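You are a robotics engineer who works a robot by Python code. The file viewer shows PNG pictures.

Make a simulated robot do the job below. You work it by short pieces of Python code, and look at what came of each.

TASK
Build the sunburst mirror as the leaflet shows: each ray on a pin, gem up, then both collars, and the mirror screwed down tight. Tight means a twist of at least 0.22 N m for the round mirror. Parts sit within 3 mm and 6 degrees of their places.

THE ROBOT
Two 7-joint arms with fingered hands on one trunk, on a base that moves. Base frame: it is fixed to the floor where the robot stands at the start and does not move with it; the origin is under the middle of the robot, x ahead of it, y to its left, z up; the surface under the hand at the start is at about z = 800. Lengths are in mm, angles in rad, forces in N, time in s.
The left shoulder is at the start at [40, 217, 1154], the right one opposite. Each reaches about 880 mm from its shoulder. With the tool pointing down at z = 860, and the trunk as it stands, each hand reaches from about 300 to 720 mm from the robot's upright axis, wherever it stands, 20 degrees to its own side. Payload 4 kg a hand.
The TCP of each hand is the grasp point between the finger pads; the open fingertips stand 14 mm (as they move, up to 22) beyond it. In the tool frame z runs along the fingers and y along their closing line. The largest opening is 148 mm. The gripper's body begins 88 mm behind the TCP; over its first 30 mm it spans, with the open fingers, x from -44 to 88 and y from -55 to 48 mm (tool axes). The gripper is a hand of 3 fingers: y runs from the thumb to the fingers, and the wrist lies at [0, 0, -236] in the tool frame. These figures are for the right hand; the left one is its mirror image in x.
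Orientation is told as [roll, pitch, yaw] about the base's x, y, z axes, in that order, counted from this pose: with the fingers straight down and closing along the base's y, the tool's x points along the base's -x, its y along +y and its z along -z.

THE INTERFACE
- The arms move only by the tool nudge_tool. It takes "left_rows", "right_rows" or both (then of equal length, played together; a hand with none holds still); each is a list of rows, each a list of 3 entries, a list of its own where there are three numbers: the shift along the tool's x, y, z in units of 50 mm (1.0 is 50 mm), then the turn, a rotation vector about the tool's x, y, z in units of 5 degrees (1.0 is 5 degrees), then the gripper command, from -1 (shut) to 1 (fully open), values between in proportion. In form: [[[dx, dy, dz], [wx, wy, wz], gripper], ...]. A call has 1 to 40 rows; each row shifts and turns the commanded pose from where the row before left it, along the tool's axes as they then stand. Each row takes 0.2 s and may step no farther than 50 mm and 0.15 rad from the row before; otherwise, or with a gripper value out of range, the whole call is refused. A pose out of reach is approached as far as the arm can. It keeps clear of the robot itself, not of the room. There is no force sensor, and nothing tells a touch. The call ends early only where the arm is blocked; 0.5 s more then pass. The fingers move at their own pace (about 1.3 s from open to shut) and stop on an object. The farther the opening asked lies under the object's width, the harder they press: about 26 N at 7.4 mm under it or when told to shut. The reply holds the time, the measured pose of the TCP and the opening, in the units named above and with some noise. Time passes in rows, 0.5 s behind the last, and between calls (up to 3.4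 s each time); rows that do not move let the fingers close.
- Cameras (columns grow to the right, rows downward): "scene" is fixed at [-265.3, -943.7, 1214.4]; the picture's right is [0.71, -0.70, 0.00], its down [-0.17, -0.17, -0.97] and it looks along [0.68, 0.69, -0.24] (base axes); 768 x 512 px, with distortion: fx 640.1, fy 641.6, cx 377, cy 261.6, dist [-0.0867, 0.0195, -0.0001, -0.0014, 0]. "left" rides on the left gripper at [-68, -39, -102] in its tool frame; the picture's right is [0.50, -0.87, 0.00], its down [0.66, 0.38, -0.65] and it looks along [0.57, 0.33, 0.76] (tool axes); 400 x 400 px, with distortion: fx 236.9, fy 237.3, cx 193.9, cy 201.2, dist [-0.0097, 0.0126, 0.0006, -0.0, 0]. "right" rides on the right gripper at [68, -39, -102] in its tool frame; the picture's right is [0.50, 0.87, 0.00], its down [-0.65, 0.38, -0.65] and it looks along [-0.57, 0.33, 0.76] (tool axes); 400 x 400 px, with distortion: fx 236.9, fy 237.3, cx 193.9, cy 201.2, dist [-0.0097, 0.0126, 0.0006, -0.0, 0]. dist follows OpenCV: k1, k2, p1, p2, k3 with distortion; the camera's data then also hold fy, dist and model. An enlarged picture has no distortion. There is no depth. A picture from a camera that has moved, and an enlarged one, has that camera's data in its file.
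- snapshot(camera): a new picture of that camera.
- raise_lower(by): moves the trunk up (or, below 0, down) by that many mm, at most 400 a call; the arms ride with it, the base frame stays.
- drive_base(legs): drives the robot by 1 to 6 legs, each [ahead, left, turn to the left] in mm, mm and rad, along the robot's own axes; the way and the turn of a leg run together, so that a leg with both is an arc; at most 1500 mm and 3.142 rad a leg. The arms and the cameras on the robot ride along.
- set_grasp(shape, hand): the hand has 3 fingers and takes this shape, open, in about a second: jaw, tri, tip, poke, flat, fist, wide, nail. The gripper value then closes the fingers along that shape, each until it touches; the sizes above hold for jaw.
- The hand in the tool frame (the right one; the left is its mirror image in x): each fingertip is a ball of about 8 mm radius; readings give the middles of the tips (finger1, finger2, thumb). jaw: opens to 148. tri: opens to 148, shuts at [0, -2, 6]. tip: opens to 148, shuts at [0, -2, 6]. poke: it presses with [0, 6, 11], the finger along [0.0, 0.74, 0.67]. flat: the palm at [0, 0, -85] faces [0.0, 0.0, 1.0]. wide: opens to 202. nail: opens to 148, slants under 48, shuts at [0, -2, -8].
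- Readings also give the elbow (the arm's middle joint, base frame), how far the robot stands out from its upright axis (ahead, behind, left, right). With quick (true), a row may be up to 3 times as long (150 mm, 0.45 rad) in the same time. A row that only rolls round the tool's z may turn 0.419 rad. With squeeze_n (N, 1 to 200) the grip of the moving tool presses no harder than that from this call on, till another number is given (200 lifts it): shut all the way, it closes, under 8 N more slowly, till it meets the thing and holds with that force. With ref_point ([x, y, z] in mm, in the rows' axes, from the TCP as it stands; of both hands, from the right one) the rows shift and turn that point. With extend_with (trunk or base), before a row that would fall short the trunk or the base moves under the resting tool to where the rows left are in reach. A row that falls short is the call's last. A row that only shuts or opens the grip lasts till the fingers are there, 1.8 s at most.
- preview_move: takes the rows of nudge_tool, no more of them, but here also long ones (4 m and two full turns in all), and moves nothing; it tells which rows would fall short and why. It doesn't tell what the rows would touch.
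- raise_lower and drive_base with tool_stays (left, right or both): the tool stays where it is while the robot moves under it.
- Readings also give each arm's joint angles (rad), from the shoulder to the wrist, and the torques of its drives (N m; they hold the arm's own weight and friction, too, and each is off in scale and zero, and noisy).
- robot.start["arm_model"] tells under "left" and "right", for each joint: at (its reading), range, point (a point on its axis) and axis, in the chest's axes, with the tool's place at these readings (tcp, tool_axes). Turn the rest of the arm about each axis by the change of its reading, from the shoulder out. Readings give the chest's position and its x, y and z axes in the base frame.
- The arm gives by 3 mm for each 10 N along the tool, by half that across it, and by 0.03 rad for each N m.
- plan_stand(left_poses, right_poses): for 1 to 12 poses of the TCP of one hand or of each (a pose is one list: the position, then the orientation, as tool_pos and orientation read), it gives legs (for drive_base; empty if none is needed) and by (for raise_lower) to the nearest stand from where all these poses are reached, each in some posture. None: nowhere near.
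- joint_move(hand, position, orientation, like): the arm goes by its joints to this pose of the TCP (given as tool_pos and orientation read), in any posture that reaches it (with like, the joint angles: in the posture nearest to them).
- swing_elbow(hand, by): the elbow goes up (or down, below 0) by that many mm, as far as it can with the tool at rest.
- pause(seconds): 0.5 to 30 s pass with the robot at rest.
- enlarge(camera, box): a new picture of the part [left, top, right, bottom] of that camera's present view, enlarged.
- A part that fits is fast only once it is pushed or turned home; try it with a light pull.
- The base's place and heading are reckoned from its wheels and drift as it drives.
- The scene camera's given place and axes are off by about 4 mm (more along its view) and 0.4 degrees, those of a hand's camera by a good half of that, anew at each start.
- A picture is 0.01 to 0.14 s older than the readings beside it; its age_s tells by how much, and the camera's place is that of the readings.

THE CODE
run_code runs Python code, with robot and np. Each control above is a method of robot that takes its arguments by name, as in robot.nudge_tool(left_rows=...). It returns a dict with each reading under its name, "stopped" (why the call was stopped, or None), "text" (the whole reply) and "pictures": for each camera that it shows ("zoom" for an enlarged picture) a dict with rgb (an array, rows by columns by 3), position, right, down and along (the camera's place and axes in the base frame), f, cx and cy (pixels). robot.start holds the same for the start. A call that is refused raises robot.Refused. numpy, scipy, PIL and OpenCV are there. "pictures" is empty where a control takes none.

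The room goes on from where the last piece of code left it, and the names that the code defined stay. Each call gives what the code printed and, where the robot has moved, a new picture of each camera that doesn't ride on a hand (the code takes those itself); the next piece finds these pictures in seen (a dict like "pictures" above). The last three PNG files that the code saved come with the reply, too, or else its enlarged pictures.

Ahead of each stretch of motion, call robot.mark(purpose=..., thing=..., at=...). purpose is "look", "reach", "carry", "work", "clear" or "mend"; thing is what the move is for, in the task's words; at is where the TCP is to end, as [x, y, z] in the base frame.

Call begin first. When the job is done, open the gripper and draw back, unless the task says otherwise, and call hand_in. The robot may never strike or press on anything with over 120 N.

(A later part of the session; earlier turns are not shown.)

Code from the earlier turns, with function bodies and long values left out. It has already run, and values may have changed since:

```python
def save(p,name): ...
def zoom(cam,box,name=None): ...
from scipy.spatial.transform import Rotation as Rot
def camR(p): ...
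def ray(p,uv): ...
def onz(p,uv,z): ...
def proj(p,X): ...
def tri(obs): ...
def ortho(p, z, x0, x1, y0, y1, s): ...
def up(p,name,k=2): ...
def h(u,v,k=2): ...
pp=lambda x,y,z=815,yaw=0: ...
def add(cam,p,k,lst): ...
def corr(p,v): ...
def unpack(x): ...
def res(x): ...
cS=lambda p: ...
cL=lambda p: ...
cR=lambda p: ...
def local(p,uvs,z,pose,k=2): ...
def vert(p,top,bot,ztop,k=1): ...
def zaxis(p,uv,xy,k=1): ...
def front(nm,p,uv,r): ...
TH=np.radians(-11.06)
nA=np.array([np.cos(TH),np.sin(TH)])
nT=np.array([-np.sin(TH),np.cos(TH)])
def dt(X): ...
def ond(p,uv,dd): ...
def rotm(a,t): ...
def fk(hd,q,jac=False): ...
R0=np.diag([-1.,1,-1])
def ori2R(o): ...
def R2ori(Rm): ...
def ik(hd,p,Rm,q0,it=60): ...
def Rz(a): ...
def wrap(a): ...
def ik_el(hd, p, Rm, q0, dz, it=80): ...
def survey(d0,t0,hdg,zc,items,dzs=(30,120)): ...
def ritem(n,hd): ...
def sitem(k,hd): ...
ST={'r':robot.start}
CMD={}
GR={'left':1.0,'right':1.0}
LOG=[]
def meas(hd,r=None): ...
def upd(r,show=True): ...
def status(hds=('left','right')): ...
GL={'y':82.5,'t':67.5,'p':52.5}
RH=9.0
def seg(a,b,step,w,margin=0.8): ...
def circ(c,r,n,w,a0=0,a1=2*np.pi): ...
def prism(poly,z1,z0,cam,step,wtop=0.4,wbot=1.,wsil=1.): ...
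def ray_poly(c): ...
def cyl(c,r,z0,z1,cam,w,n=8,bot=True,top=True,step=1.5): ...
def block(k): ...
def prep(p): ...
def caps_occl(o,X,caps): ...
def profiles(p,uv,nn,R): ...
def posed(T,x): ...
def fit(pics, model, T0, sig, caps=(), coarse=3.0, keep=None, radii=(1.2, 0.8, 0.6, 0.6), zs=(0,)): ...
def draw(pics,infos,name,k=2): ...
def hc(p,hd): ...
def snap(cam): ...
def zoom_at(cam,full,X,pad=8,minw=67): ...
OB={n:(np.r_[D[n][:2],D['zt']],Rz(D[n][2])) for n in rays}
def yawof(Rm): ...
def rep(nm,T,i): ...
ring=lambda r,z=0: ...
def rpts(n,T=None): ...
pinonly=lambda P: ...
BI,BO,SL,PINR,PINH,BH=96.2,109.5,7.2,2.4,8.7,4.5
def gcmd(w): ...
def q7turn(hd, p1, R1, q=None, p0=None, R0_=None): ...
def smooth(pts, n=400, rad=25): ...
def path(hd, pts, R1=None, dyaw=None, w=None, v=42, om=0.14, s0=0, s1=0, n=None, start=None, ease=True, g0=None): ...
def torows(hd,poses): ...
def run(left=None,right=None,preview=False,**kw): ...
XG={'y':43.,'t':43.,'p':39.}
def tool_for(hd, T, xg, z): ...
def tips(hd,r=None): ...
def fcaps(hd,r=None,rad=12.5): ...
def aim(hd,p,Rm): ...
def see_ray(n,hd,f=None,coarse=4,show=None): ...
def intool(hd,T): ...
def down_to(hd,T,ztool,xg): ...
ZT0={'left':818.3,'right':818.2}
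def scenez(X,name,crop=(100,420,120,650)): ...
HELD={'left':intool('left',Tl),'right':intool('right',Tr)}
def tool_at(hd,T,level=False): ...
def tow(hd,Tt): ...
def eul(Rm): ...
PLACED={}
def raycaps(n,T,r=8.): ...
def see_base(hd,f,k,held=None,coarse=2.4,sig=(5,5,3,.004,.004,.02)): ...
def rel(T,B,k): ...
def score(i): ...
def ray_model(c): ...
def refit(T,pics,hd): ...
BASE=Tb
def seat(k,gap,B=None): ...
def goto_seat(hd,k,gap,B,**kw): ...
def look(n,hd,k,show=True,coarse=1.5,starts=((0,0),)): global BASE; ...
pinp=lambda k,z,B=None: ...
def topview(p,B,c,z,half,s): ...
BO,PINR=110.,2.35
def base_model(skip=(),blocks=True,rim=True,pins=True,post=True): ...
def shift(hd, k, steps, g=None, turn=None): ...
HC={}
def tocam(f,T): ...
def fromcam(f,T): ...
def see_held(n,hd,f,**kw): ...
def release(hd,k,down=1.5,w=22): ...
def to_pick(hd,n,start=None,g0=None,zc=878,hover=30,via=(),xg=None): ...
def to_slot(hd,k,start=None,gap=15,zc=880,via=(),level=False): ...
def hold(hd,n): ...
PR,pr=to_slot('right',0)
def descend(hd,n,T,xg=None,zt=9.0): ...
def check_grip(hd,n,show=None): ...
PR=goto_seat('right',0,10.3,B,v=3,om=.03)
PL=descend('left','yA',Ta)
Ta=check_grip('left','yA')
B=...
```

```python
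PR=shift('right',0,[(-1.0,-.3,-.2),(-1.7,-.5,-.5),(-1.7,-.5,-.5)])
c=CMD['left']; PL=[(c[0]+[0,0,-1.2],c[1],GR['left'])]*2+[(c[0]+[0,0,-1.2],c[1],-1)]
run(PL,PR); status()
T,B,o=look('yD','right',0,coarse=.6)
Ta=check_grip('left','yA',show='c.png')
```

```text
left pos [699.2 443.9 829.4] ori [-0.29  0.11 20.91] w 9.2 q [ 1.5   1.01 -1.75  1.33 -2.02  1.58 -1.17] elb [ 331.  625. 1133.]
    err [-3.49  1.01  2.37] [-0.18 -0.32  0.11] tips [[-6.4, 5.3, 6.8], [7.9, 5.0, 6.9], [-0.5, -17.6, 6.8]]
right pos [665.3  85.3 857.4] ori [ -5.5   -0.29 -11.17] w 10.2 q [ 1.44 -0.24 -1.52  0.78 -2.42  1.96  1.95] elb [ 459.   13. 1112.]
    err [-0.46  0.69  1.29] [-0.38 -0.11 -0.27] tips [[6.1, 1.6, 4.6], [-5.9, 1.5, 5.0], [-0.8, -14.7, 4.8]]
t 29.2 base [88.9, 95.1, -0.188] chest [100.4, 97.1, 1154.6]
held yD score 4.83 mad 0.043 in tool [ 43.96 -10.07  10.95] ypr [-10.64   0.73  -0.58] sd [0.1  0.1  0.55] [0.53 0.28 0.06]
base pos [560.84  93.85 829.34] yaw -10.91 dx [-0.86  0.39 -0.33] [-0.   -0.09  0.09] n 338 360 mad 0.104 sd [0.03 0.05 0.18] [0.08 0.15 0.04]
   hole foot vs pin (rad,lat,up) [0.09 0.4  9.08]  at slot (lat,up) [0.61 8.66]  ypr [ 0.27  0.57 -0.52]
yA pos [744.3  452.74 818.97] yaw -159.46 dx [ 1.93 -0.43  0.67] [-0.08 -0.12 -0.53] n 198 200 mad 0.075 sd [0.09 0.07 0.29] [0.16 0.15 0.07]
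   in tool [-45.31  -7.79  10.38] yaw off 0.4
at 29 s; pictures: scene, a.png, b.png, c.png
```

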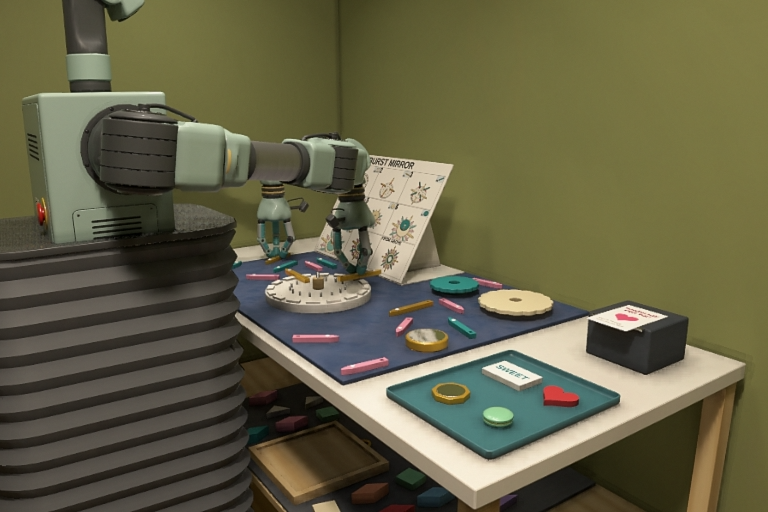

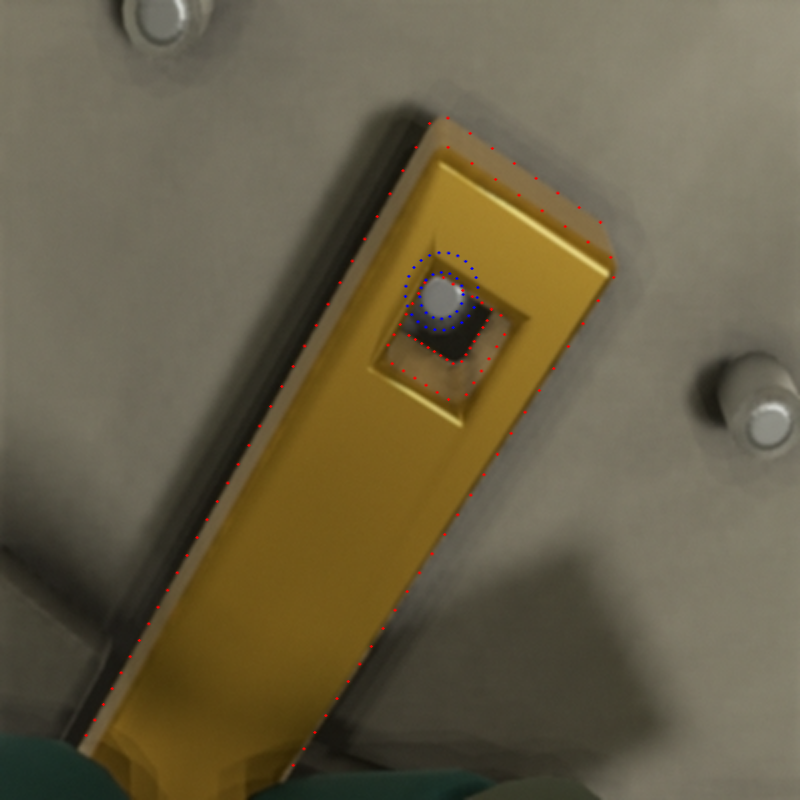

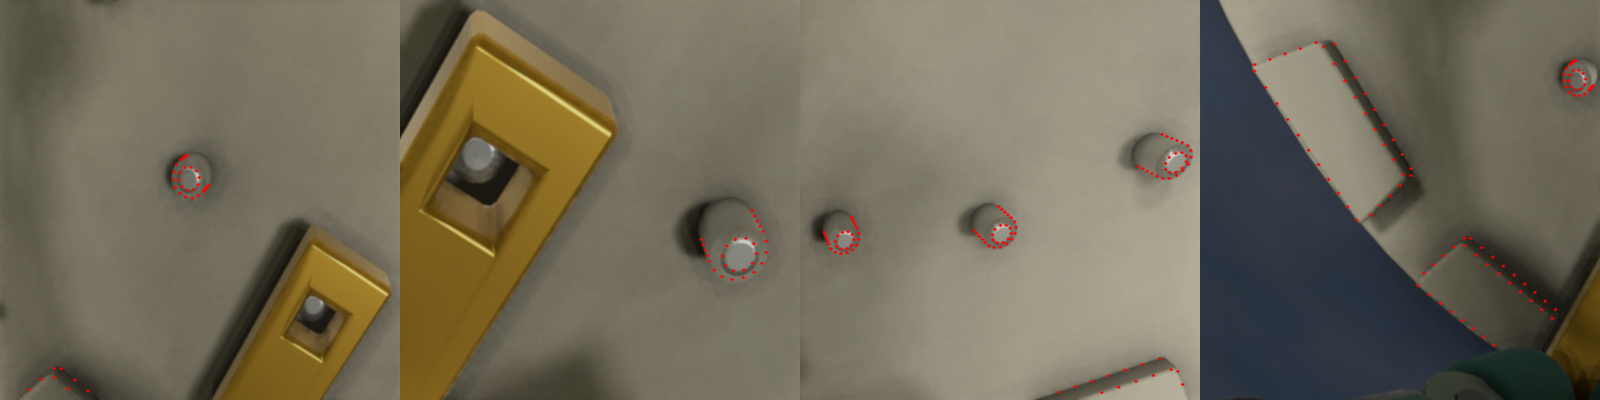

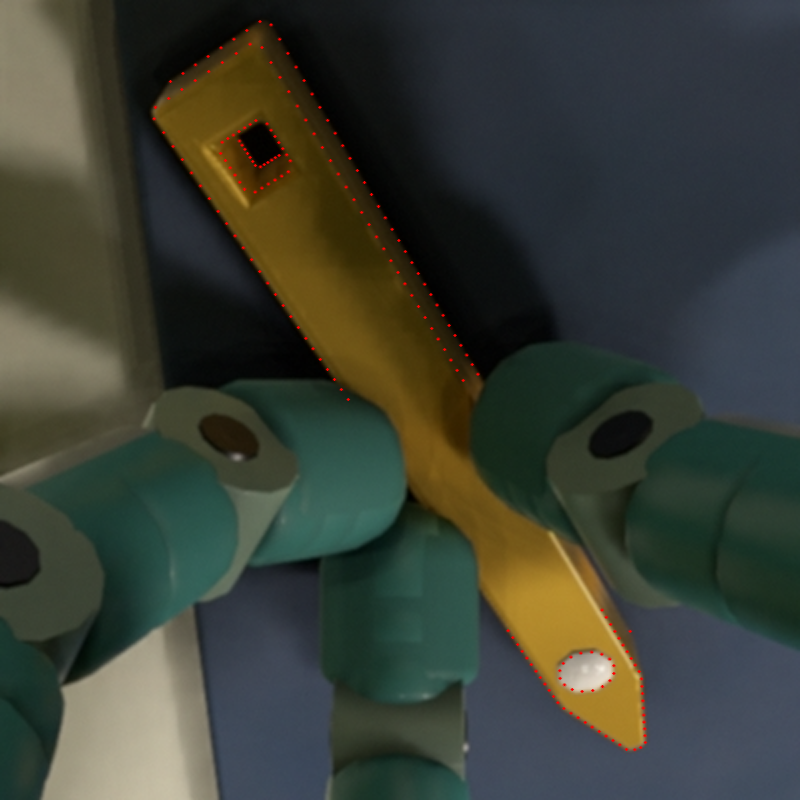

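```python
CAMT={'left':(np.array([-68,-39,-102.]),np.array([[.5,-.866,0],[.655,.378,-.654],[.567,.327,.756]])),'right':(np.array([68,-39,-102.]),np.array([[.5,.866,0],[-.655,.378,-.654],[-.567,.327,.756]]))}
for k_ in CAMT: U,_,Vt=np.linalg.svd(CAMT[k_][1]); CAMT[k_]=(CAMT[k_][0],U@Vt)
VP={}
def upd(r,show=True):
    ST['r']=r; VP.clear(); LOG.append({k:v for k,v in r.items() if k not in('pictures','text')})
    if r.get('stopped'): print('STOPPED:',r['stopped'])
    return r
def meas(hd,r=None):
    if hd in VP: return VP[hd]
    r=r or ST['r']; return np.array(r[hd+'_tool_pos'],float),ori2R(r[hd+'_orientation'])
def snap(cam):
    p=robot.snapshot(camera=cam)['pictures'][cam]
    if cam=='scene': return cS(p)
    Rt=camR(p).T@CAMT[cam][1]; VP[cam]=(np.array(p['position'])-Rt@CAMT[cam][0],Rt); return hc(p,cam)
def peek(n,hd,k,show=False):
    # ray taken as fixed in the hand unless its outer part has visibly moved
    global BASE
    f=snap(hd); T=fromcam(f,HC[hd]); g=GL[n[0]]; loc=lambda P:np.array(P,float)@T[1].T+T[0]
    pics=[zoom_at(hd,f,loc([[x,y,z] for x in(-10,25) for y in(-8,8) for z in(0,-9)]),pad=10),zoom_at(hd,f,loc([[x,y,z] for x in(g-10,g+21) for y in(-8,8) for z in(0,-9)]),pad=10)]
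    T2,i=fit(pics,ray_model(n[0]),T,(2,2,.7,.02,.02,.02),coarse=0,caps=fcaps(hd,rad=11.5),radii=(.7,.5,.4,.3),keep=lambda P:np.abs(P[:,:2]).max(1)>3.2)
    print('   in-hand change',T[1].T@(T2[0]-T[0]),eul(T[1].T@T2[1]),'score %.2f'%score(i)); HELD[hd]=intool(hd,T2)
    B,ib,zb=see_base(hd,f,k,(n,T2),coarse=2.4); BASE=B; out=rel(T2,B,k)
    a=k*np.pi/8; E=circ([60*np.cos(a),60*np.sin(a),PINH-1],PINR,24,1)
    draw([pics[0]],[i,{'S':[dict(p=pics[0],uv=proj(pics[0],np.array([e[0] for e in E])@B[1].T+B[0]))]}],'a.png',1)
    return T2,B,out
def lift(hd,zs=(2,6,12)): c=CMD[hd]; return [(c[0]+[0,0,z],c[1],GR[hd]) for z in zs]
f=snap('left'); print('left ray in tool (camera based)',intool('left',Ta)[0]); HELD['left']=intool('left',Ta)
PR=shift('right',0,[(0,-.35,-.5),(0,-.35,-1.8),(0,-.35,-3.3),(0,-.35,-3.3)],turn=(0,0,-.25))
run(lift('left',(2,6,12,18)),PR); status()
T,B,o=peek('yD','right',0)
HELD['left']=(np.array([HELD['left'][0][0],-10.3,12.3]),np.diag([1.,-1,-1])@Rot.from_rotvec([np.radians(-7),0,0]).as_matrix())
f=snap('left'); Tl,il,zl=see_held('yA','left',f,coarse=2.4,starts=((0,0),(0,4),(2,4),(-2,-2))); draw(zl,[il],'b.png',1)
```

```text
left ray in tool (camera based) [-44.27  -7.59   9.03]
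left pos [699.9 442.1 846.8] ori [-0.29  0.11 20.91] w 9.2 q [ 1.54  1.02 -1.75  1.35 -2.02  1.62 -1.18] elb [ 328.  624. 1143.]
    err [-2.79 -0.79  1.77] [-0.18 -0.32  0.11] tips [[-5.1, 1.6, 5.2], [5.4, 3.0, 5.5], [-0.5, -15.2, 5.4]]
right pos [666.4  84.3 855. ] ori [ -5.5   -0.17 -11.17] w 10.2 q [ 1.43 -0.24 -1.52  0.78 -2.42  1.96  1.95] elb [ 456.    9. 1108.]
    err [0.7  0.23 2.19] [-0.36  0.   -0.02] tips [[6.1, 1.6, 4.6], [-5.9, 1.5, 5.0], [-0.8, -14.7, 4.8]]
t 30.6 base [88.9, 95.1, -0.188] chest [100.4, 97.2, 1154.6]
   in-hand change [ 0.    0.26 -0.04] [-0.24  0.34 -0.23] score 4.76
base pos [560.14  94.66 829.52] yaw -10.91 dx [-0.69  0.82  0.18] [ 0.05 -0.03  0.  ] n 330 354 mad 0.100 sd [0.03 0.05 0.18] [0.08 0.15 0.04]
   hole foot vs pin (rad,lat,up) [ 0.4  -0.34  6.62]  at slot (lat,up) [-0.36  5.87]  ypr [-0.03  1.   -0.76]
     start 0 0 score 5.67 [-43.72  -9.9    8.83] [-159.64    2.34   -7.4 ]
     start 0 4 score 5.66 [-43.71  -9.85   8.93] [-159.62    2.28   -7.17]
     start 2 4 score 5.66 [-43.72  -9.88   8.85] [-159.63    2.33   -7.19]
     start -2 -2 score 5.66 [-43.72  -9.9    8.86] [-159.64    2.32   -7.48]
held yA score 5.67 mad 0.057 in tool [-43.72  -9.9    8.83] ypr [-159.64    2.34   -7.4 ] sd [0.14 0.14 0.55] [0.52 0.27 0.09]
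at 31 s; pictures: scene, a.png, b.png
```

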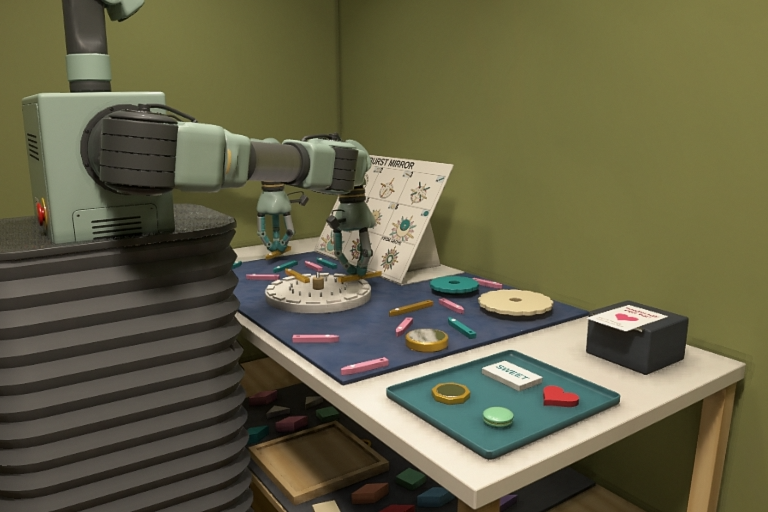

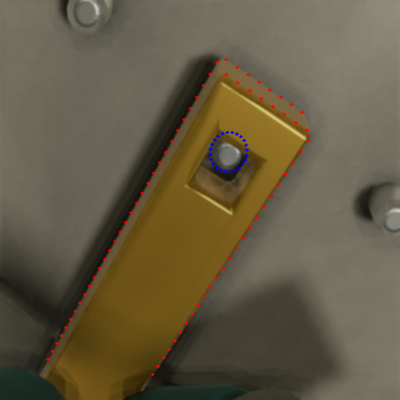

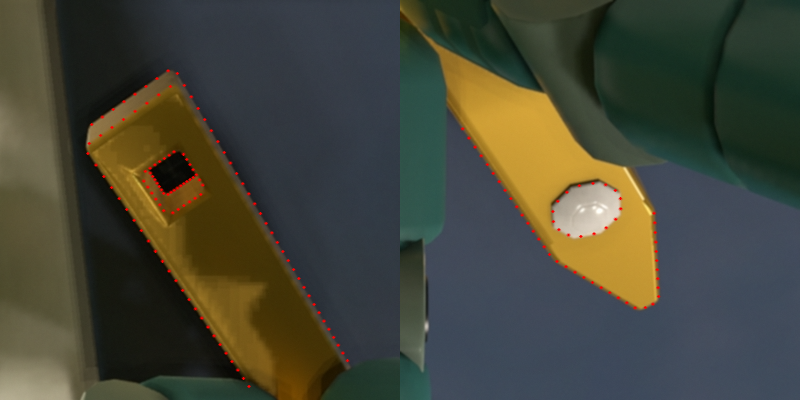

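```python
def finish(n,hd,k,o,end=1.2):
    hb,sb,e=o; up0=(hb[2]+sb[1])/2; dz=up0-end; r_=-.6*hb[0]; l_=-.6*(hb[1]+2*sb[0])/3
    run(**{hd:shift(hd,k,[(r_,l_,-dz*.2),(r_,l_,-dz*.5),(r_,l_,-dz*.8),(r_,l_,-dz)])})
    return peek(n,hd,k)
T,B,o=finish('yD','right',0,o)
assert o[1][1]<3.6 and o[0][2]<4.5
robot.mark(purpose='clear',thing='yellow ray',at=(meas('right')[0]+[0,0,10]).tolist())
run(right=release('right',0,down=min(1.5,o[1][1]))); PLACED[0]='yD'; HC.pop('right',None)
def check_seat(n,hd,k,name='b.png'):
    global BASE
    f=snap(hd); B,ib,zb=see_base(hd,f,k,None,coarse=2.4); BASE=B; T0=seat(k,0); z=zoom_at(hd,f,rpts(n,T0))
    T,i=fit([z],ray_model(n[0]),T0,(1,1,2,.03,.03,.02),coarse=0,caps=fcaps(hd),radii=(1.,.7,.5,.4),keep=lambda P:(np.abs(P[:,:2]).max(1)>3.2)&(P[:,2]>-1)); draw([z],[i],name,1); return rel(T,B,k)
check_seat('yD','right',0)
```

```text
clock: 31.9
left_tool_pos: [699.4, 441.8, 847.1]
left_orientation: [-0.005, 0.002, 0.365]
left_width: 9.2
left_shape: jaw
left_fingertips: [[-5.1, 1.6, 5.2], [5.4, 3.0, 5.5], [-0.5, -15.2, 5.4]]
left_joint angles: [1.538, 1.018, -1.752, 1.34, -2.021, 1.625, -1.18]
left_joint torques: [13.39, 0.24, 3.43, -3.02, -0.09, 0.17, -0.21]
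left_elbow: [442.1, 546.4, 1140.8]
right_tool_pos: [662.8, 66.0, 861.4]
right_orientation: [-0.089, -0.014, -0.197]
right_width: 0.0
right_shape: jaw
right_fingertips: [[5.8, 1.2, 5.5], [-5.8, 1.1, 5.3], [-0.4, -10.0, 6.8]]
right_joint angles: [1.44, -0.164, -1.522, 0.887, -2.417, 1.967, 1.979]
right_joint torques: [11.65, -1.97, 0.73, -0.63, 0.13, -0.18, -0.09]
right_elbow: [456.4, -106.7, 1112.2]
right joints allow a turn about the tool's z of: [1.222, -5.061]
trunk travel left (down, up): [-325.0, 181.0]
robot x, y, heading: [88.9, 95.0, -0.188]
stands out: [637.0, 276.0, 581.0, 278.0]
chest position: [97.0, 97.9, 1154.6]
chest axes: [[0.9816, -0.1908, -0.0031], [0.1908, 0.9816, -0.0021], [0.0035, 0.0014, 1.0]]
Traceback (most recent call last):
  File "code42", line 6, in <module>
    T,B,o=finish('yD','right',0,o)
          ~~~~~~^^^^^^^^^^^^^^^^^^
  File "code42", line 4, in finish
    run(**{hd:shift(hd,k,[(r_,l_,-dz*.2),(r_,l_,-dz*.5),(r_,l_,-dz*.8),(r_,l_,-dz)])})
    ~~~^^^^^^^^^^^^^^^^^^^^^^^^^^^^^^^^^^^^^^^^^^^^^^^^^^^^^^^^^^^^^^^^^^^^^^^^^^^^^^^
  File "code20", line 70, in run
    if r['stopped'] or bad: print(r['text']); raise RuntimeError('move ended off its aim')
                                              ^^^^^^^^^^^^^^^^^^^^^^^^^^^^^^^^^^^^^^^^^^^^
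RuntimeError: move ended off its aim
at 32 s; pictures: scene
```

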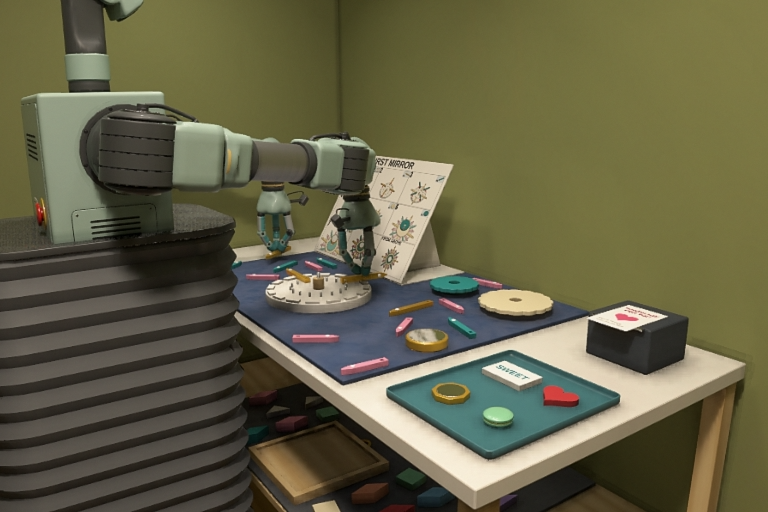

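```python
print(CMD['right'][0]); status(['right'])
f=snap('right'); up(f,'a.png')
z=scenez([seat(0,0)[0],tips('right')[2]],'b.png')
z=zoom('scene',[255,250,395,330],'c.png')
```

```text
[662.19  67.14 850.88]
right pos [662.8  66.  861.4] ori [ -5.1   -0.8  -11.29] w 0.0 q [ 1.44 -0.16 -1.52  0.89 -2.42  1.97  1.98] elb [ 468.  -17. 1112.]
    err [ 0.61 -1.14 10.52] [-0.09 -0.69 -0.13] tips [[5.8, 1.2, 5.5], [-5.8, 1.1, 5.3], [-0.4, -10.0, 6.8]]
t 31.9 base [88.9, 95.0, -0.188] chest [97.0, 97.9, 1154.6]
at 32 s; pictures: a.png, b.png, c.png
```

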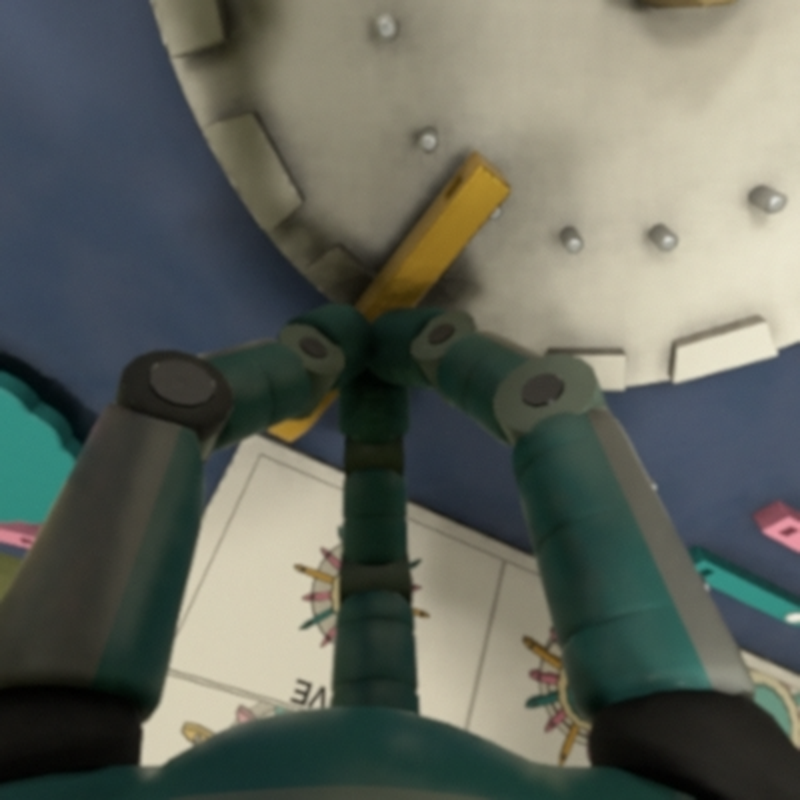

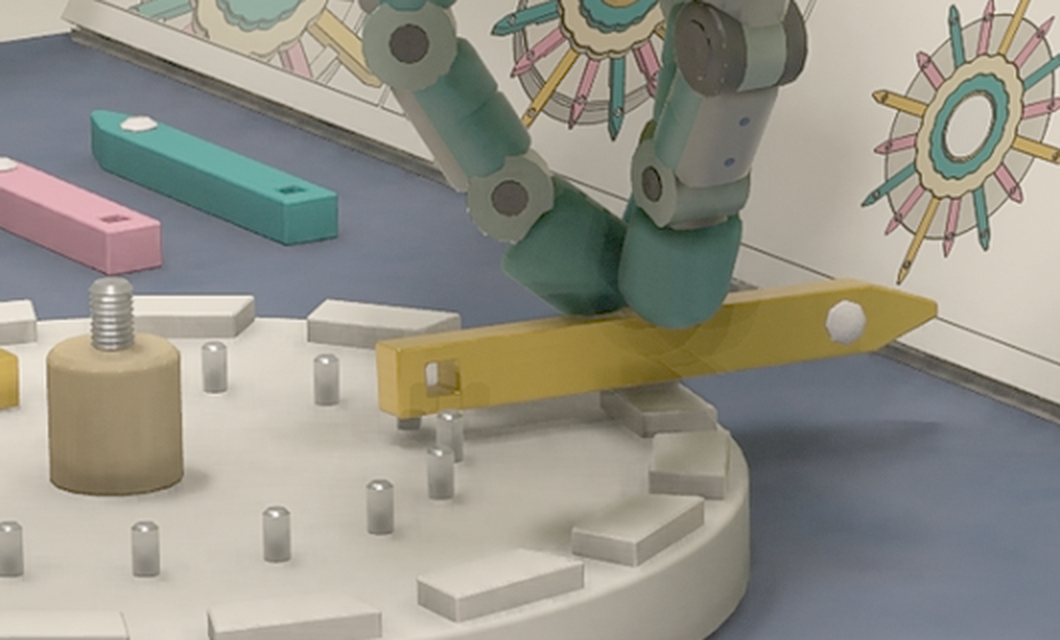

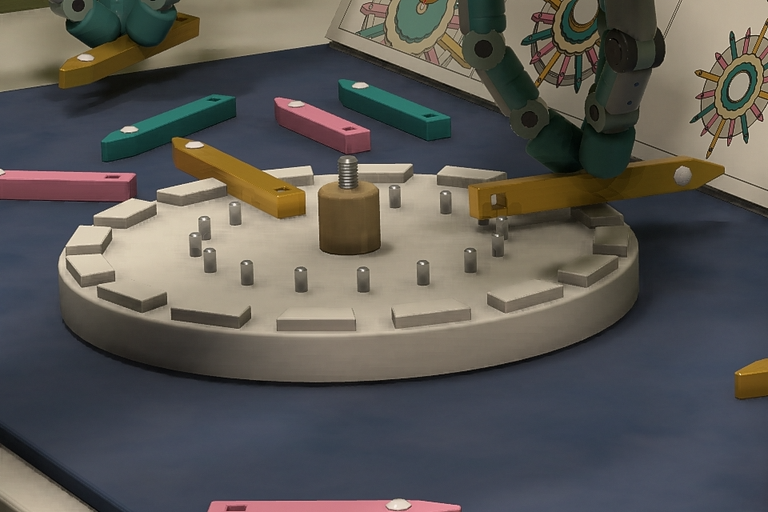

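```python
def ray_any(c):
    poly=np.array(ray_poly(c),float); g=GL[c]; poly[2,0]=poly[3,0]=g+19.6
    def f(cam):
        E=[]; n_=len(poly); top=cam[2]>0; bot=cam[2]<-RH; vis=[]
        for i in range(n_):
            a,b=poly[i],poly[(i+1)%n_]; vis.append((cam[:2]-a)@np.array([b[1]-a[1],a[0]-b[0]])>0)
        for i in range(n_):
            a,b=poly[i],poly[(i+1)%n_]
            for z,v in((0,top),(-RH,bot)):
                if v or vis[i]: E+=seg([*a,z],[*b,z],2,.3 if v and vis[i] else 1)
            if vis[i] or vis[i-1]: E+=seg([*a,0],[*a,-RH],1.5,.3 if vis[i] and vis[i-1] else 1)
        if cam[2]>.3*np.linalg.norm(cam[:2]-[40,0]):
            q=[(-3,-3),(3,-3),(3,3),(-3,3)]
            for i in range(4): E+=seg([*q[i],0],[*q[(i+1)%4],0],1,.6)
            E+=circ([g,0,0.4],3.95,12,.6)
        return E
    return f
robot.mark(purpose='mend',thing='yellow ray',at=[663,66,880])
c=CMD['right']
run(right=[(c[0]+[0,0,z],c[1],-1) for z in(3,6,9,12,17,24,28)]+[(c[0]+[0,0,28],c[1],gcmd(36))]); HC.pop('right',None); status(['right'])
f=snap('right'); up(f,'a.png'); zs=scenez([seat(0,0)[0],tips('right')[2]-[0,0,20]],'b.png')
```

```text
right pos [660.8  66.7 882.3] ori [ -5.16  -0.34 -11.29] w 34.3 q [ 1.48 -0.15 -1.52  0.92 -2.4   2.01  1.98] elb [ 471.  -21. 1124.]
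    err [-1.39 -0.44  3.42] [-0.06 -0.23 -0.13] tips [[23.3, 11.2, 5.9], [-22.8, 12.4, 5.8], [-0.4, -25.8, 5.1]]
t 34.3 base [88.9, 95.1, -0.188] chest [99.2, 98.1, 1155.4]
at 34 s; pictures: scene, a.png, b.png
```

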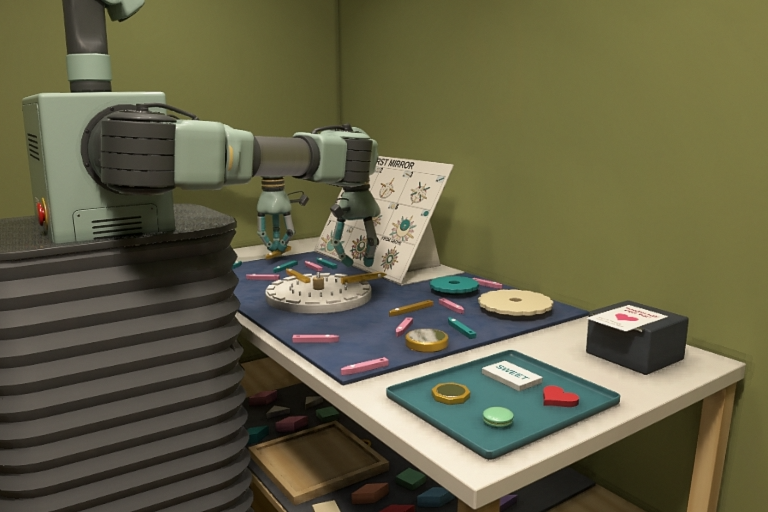

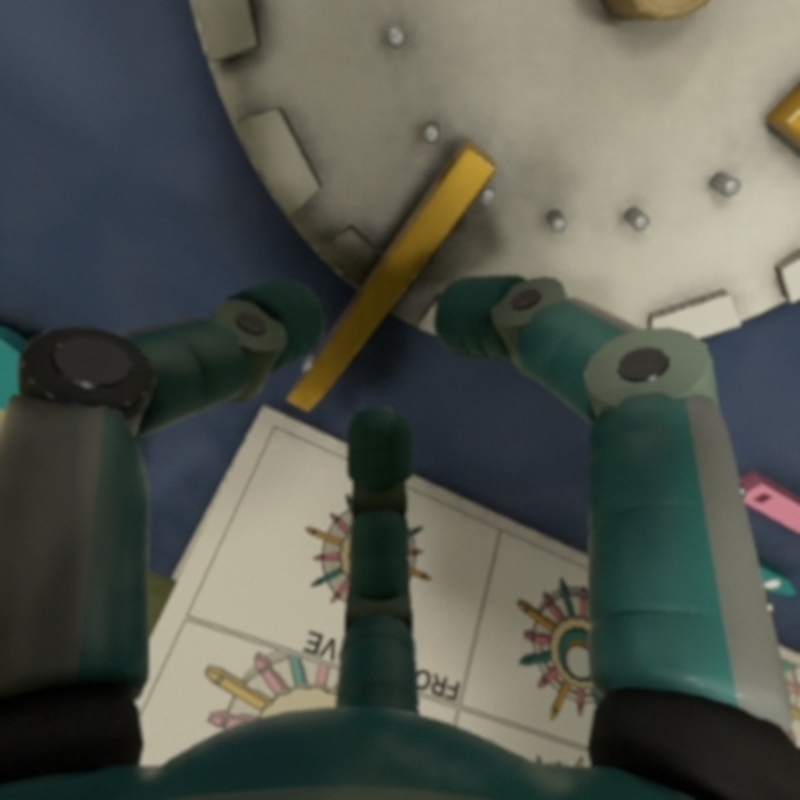

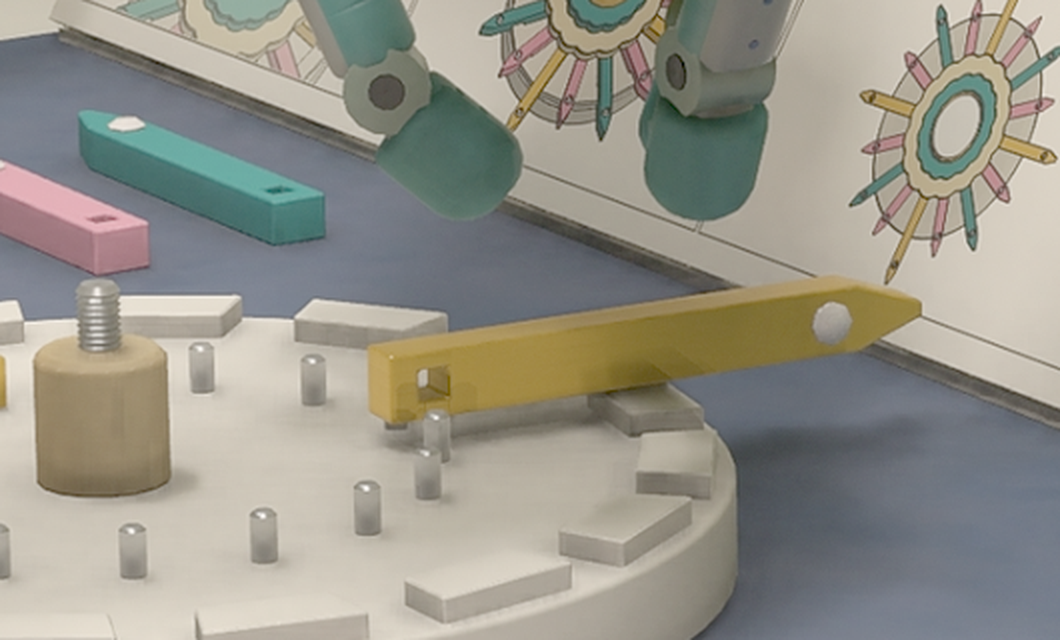

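```python
B,ib,zb=see_base('right',f,0,None,coarse=2.4); BASE=B
Rs=B[1]; RX=lambda a:Rot.from_rotvec([np.radians(a),0,0]).as_matrix()
best=None
T0=(B[0]+Rs@[60,-14,11],Rs@Rz(np.radians(-4))@RX(90)); z=zoom_at('right',f,rpts('yD',T0),pad=14)
for a in(-8,-5,-2,1):
    T0=(B[0]+Rs@[60,-14,11],Rs@Rz(np.radians(a))@RX(90))
    T,i=fit([z],ray_any('y'),T0,(8,8,.5,.01,.01,.06),coarse=6,caps=fcaps('right'),radii=(2,1.2,.8,.6,.5)); sc=score(i); print(a,'%.2f'%sc,Rs.T@(T[0]-B[0]),eul(Rs.T@T[1]))
    if best is None or sc>best[0]: best=(sc,T,i)
sc,Tside,i=best; draw([z],[i],'a.png')
```

```text
base pos [560.92  92.9  829.73] yaw -11.84 dx [ 0.78 -1.77  0.22] [ 0.25  0.05 -0.93] n 360 384 mad 0.095 sd [0.04 0.04 0.21] [0.13 0.19 0.04]
-8 4.00 [ 61.16 -14.55  11.19] [-3.24  0.2  88.26]
-5 3.89 [ 61.13 -14.72  11.87] [-3.41 -1.38 88.64]
-2 3.90 [ 61.13 -14.72  11.86] [-3.4  -1.37 88.64]
1 2.57 [ 61.6  -17.16  10.8 ] [-0.69  0.47 89.74]
at 34 s; pictures: a.png
```

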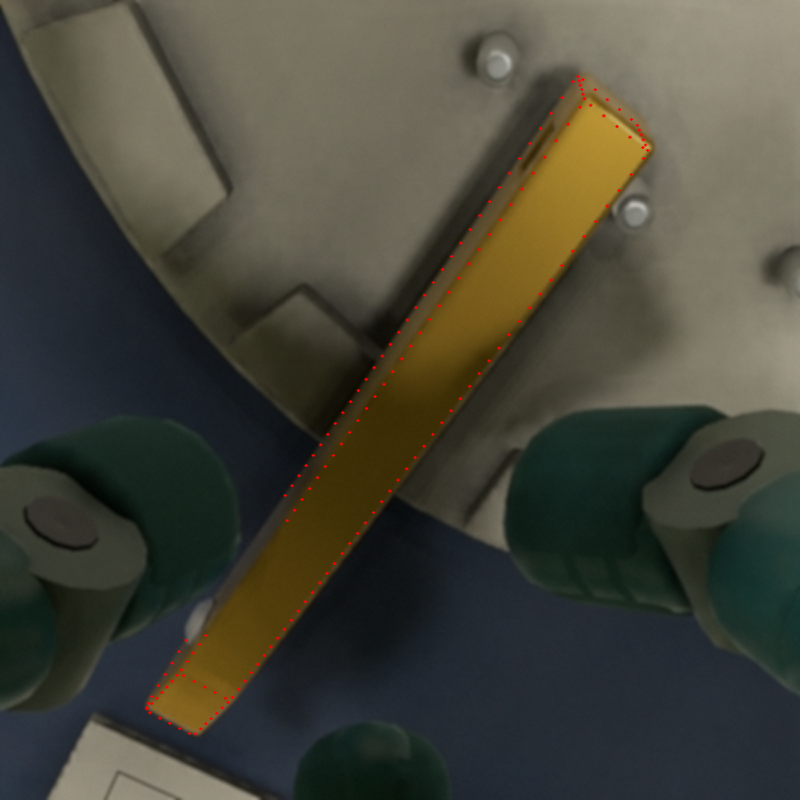

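```python
a=yawof(Tside[1]); cen=Tside[0]+Tside[1]@[43,0,-4.5]; Rm=Rz(a)@R0
p=cen+4.3*Rm[:,1]; p[2]=cen[2]+6.5+6.7; p,Rm=aim('right',p,Rm); print(p-CMD['right'][0])
robot.mark(purpose='mend',thing='yellow ray',at=p.tolist())
P=path('right',[p+[0,0,18],p],Rm,v=12,om=.05,s1=14); run(right=P+[P[-1]]*2); status(['right'])
f=snap('right'); z=zoom_at('right',f,rpts('yD',Tside),pad=14)
T,i=fit([z],ray_any('y'),Tside,(3,3,.7,.02,.01,.03),coarse=2.4,caps=fcaps('right'),radii=(1.2,.8,.6,.5)); draw([z],[i],'a.png')
t,Rt=intool('right',T); print('centre in tool',t+Rt@[43,0,-4.5],Rt[:,0],score(i)); Tside=T
```

```text
[  1.02  -2.33 -29.22]
right pos [664.   64.8 852.1] ori [  0.17   0.   -15.24] w 35.2 q [ 1.4  -0.1  -1.46  0.96 -2.41  1.92  2.08] elb [ 470.  -35. 1096.]
    err [ 0.79 -0.    2.44] [ 0.06 -0.31 -0.33] tips [[23.0, 13.1, 5.6], [-22.9, 13.3, 5.9], [-0.4, -25.8, 5.1]]
t 36.0 base [88.9, 95.1, -0.188] chest [99.2, 98.0, 1155.4]
centre in tool [ 1.13 -6.05 12.41] [-1.    0.   -0.01] 3.8283492466315874
at 36 s; pictures: scene, a.png
```

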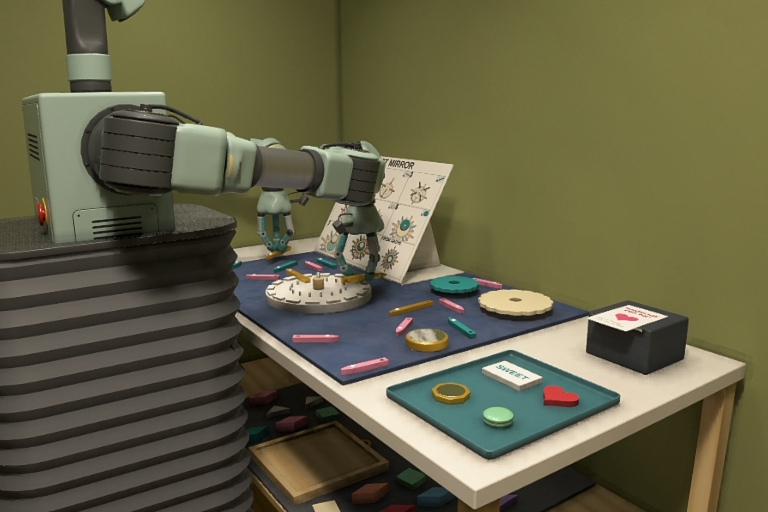

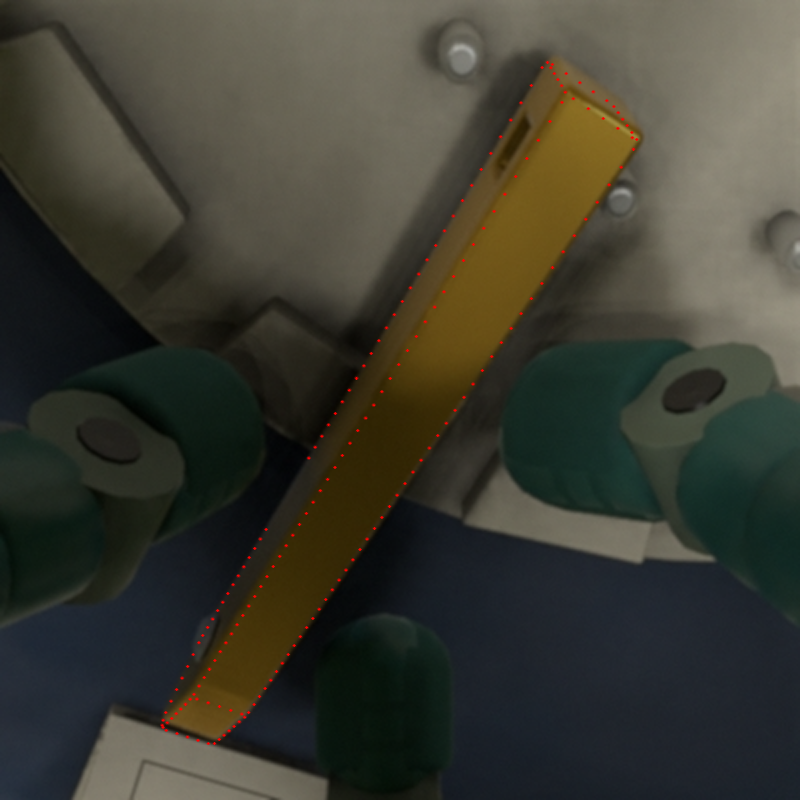

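```python
c=CMD['right']; p=c[0]-1.3*c[1][:,1]
run(right=[(p,c[1],GR['right'])]*2+[(p,c[1],-1)]+[(p+[0,0,z],c[1],-1) for z in(2,6,12,19,24,26)],squeeze_n=8); status(['right'])
f=snap('right'); up(f,'a.png'); scenez(tips('right'),'b.png');
```

```text
right pos [660.9  64.5 877. ] ori [  0.17   0.   -15.24] w 9.8 q [ 1.44 -0.08 -1.45  1.   -2.39  1.96  2.08] elb [ 473.  -42. 1111.]
    err [-1.98  0.95  1.34] [ 0.06 -0.31 -0.33] tips [[7.2, 6.2, 4.0], [-6.0, 6.8, 3.5], [-0.2, -13.9, 6.2]]
t 39.2 base [88.9, 95.1, -0.188] chest [99.3, 98.0, 1155.4]
at 39 s; pictures: scene, a.png, b.png
```

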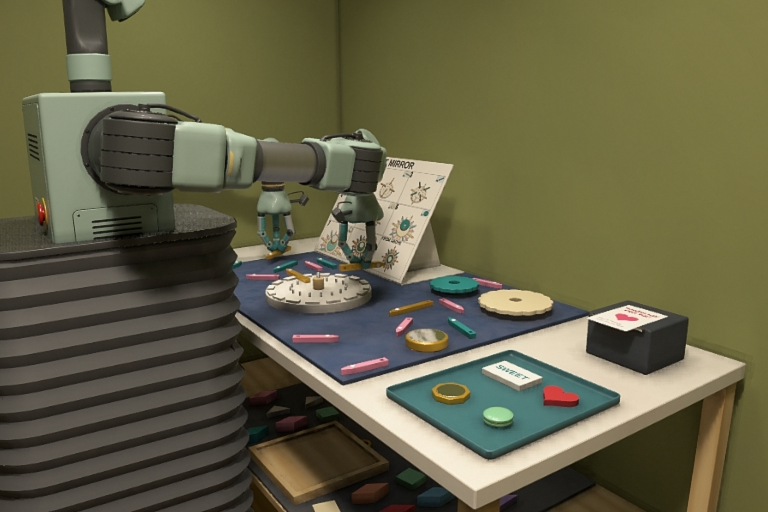

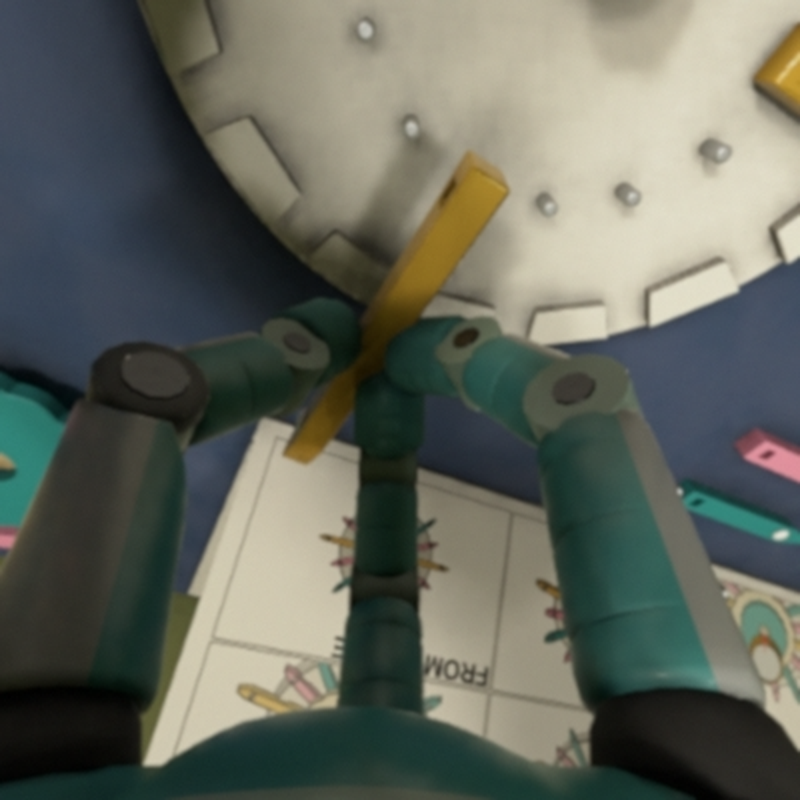

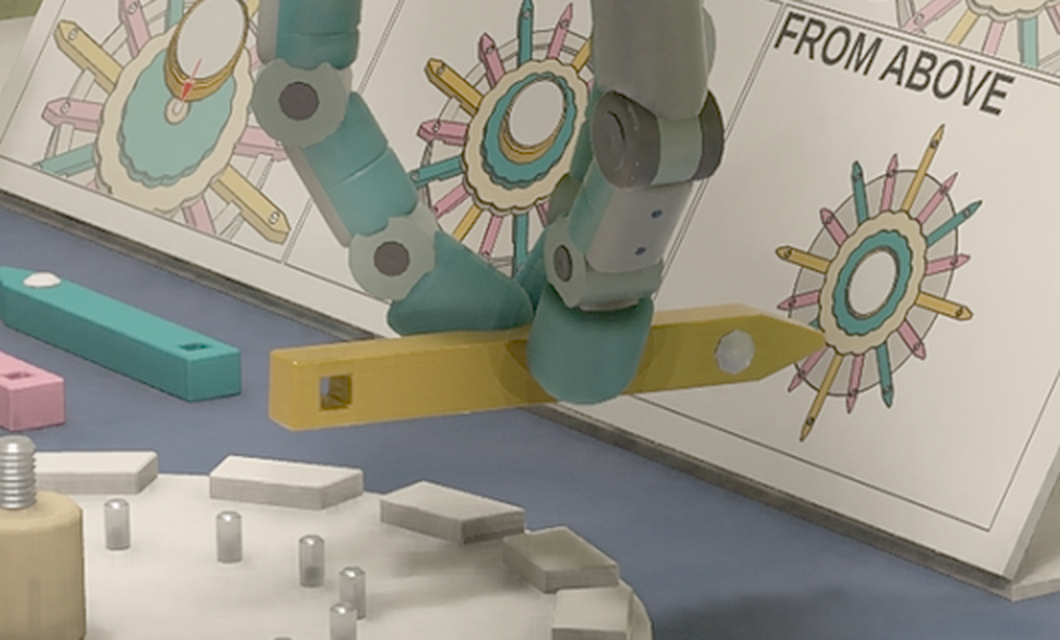

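```python
T0=tow('right',(np.array([44.,-8.5,12.5]),np.diag([-1.,1,-1])@RX(90)@np.eye(3)))
print(T0[1][:,2], Tside[1][:,2])
T0=(T0[0],Tside[1])
z=zoom_at('right',f,rpts('yD',T0),pad=14); best=None
for ro in(-8,0,8):
    T,i=fit([z],ray_any('y'),(T0[0],T0[1]@RX(ro)),(4,4,2,.1,.05,.03),coarse=4.2,caps=fcaps('right'),radii=(1.5,1,.8,.6,.5)); print(ro,score(i),intool('right',T)[0],eul(T[1]))
    if best is None or score(i)>best[0]: best=(score(i),T,i)
_,T,i=best; draw([z],[i],'a.png'); Hs=intool('right',T)
ZM=ZT0['right']+.5-9
Tt=(np.r_[450*nA+8*nT,ZM+6.5+.3],Rz(TH)@RX(90)); Rt=Tt[1]@Hs[1].T; Rt=Rz(yawof(Rt@R0.T))@R0; p=Tt[0]-Rt@Hs[0]
low=min((Rt@(Hs[0]+Hs[1]@np.array(v,float))+p)[2] for v in[(x,-6.5,zz) for x in(-9,87) for zz in(0,-9)]); print('lowest corner over mat',low-ZM,p)
p[2]+=1.0-(low-ZM); p,Rt=aim('right',p,Rt); c=CMD['right']
P=path('right',[np.r_[p[:2],c[0][2]],p],Rt,v=34,s1=10); run(right=P,preview=True)
```

```text
[-0.26 -0.97 -0.  ] [-0.26 -0.96  0.05]
-8 3.863495754315223 [44.43 -8.11 10.82] [-15.07   2.08  87.81]
0 3.3984167870822732 [48.87 -7.84 11.57] [-15.85  -0.49  87.87]
8 3.4088703475133526 [48.94 -8.   11.08] [-15.77  -0.24  88.3 ]
lowest corner over mat -3.0681822548569926 [488.34 -79.18 827.32]
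preview 10 every row is in reach
right fingertips at the last pose, as now bent (base frame): [[484.0, -71.0, 826.0], [496.0, -73.0, 826.0], [487.0, -93.0, 824.0]]
at 39 s; pictures: scene, a.png
```

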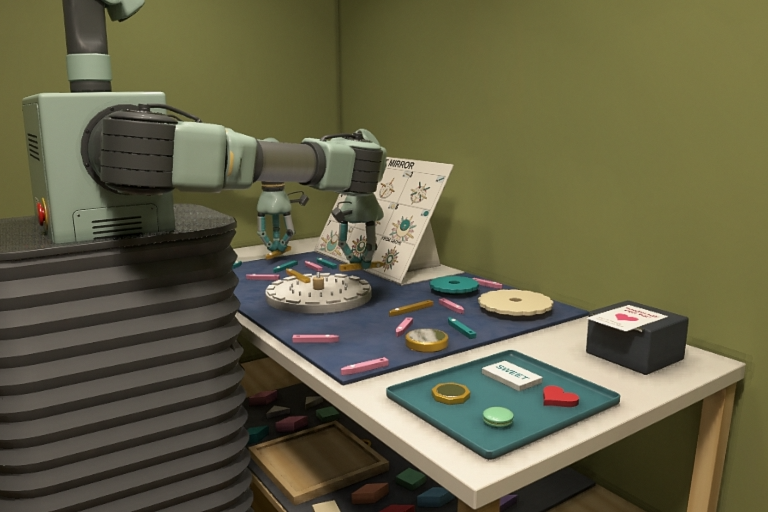

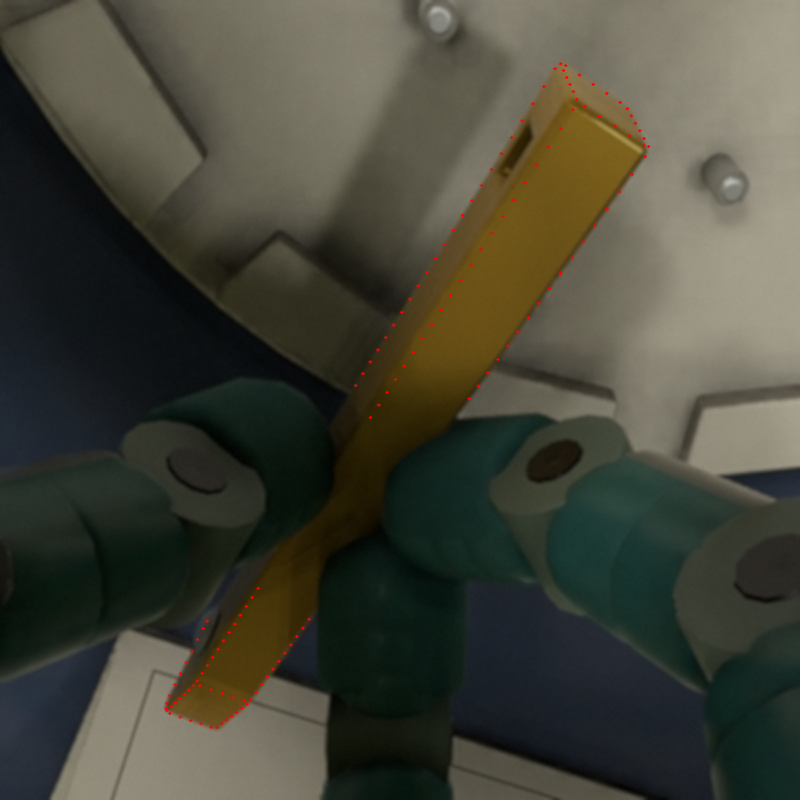

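```python
p[2]-=1.6
robot.mark(purpose='mend',thing='yellow ray',at=p.tolist())
P=path('right',[np.r_[p[:2],c[0][2]],p+[0,0,5]],Rt,v=34,s1=10)+[(p+[0,0,2],Rt,-1),(p,Rt,-1),(p,Rt,-1),(p,Rt,gcmd(50))]
run(right=P); status(['right'])
f=snap('right'); T0=tow('right',Hs); T0=(np.r_[T0[0][:2],ZM+6.5],Rz(yawof(T0[1]))@RX(90)); z=zoom_at('right',f,rpts('yD',T0),pad=14)
T,i=fit([z],ray_any('y'),T0,(4,4,1,.01,.01,.03),coarse=4.2,caps=fcaps('right'),radii=(1.5,1,.8,.6,.5)); draw([z],[i],'a.png'); print(score(i),intool('right',T)[0],eul(T[1])); Tside=T
scenez(tips('right'),'b.png');
```

```text
right pos [487.2 -80.1 828.8] ori [ -0.4    0.   -11.06] w 50.0 q [ 1.26  0.52 -1.46  2.01 -2.51  2.02  2.37] elb [ 429. -257. 1055.]
    err [-3.09 -0.4   2.12] [-0.36 -0.12 -0.08] tips [[28.3, 16.8, 5.8], [-29.1, 15.6, 6.3], [-0.2, -33.1, 5.9]]
t 43.2 base [88.9, 95.1, -0.188] chest [99.2, 95.9, 1152.7]
3.9786940417282364 [ 42.88 -12.62  10.06] [-10.51  -0.28  88.33]
at 43 s; pictures: scene, a.png, b.png
```

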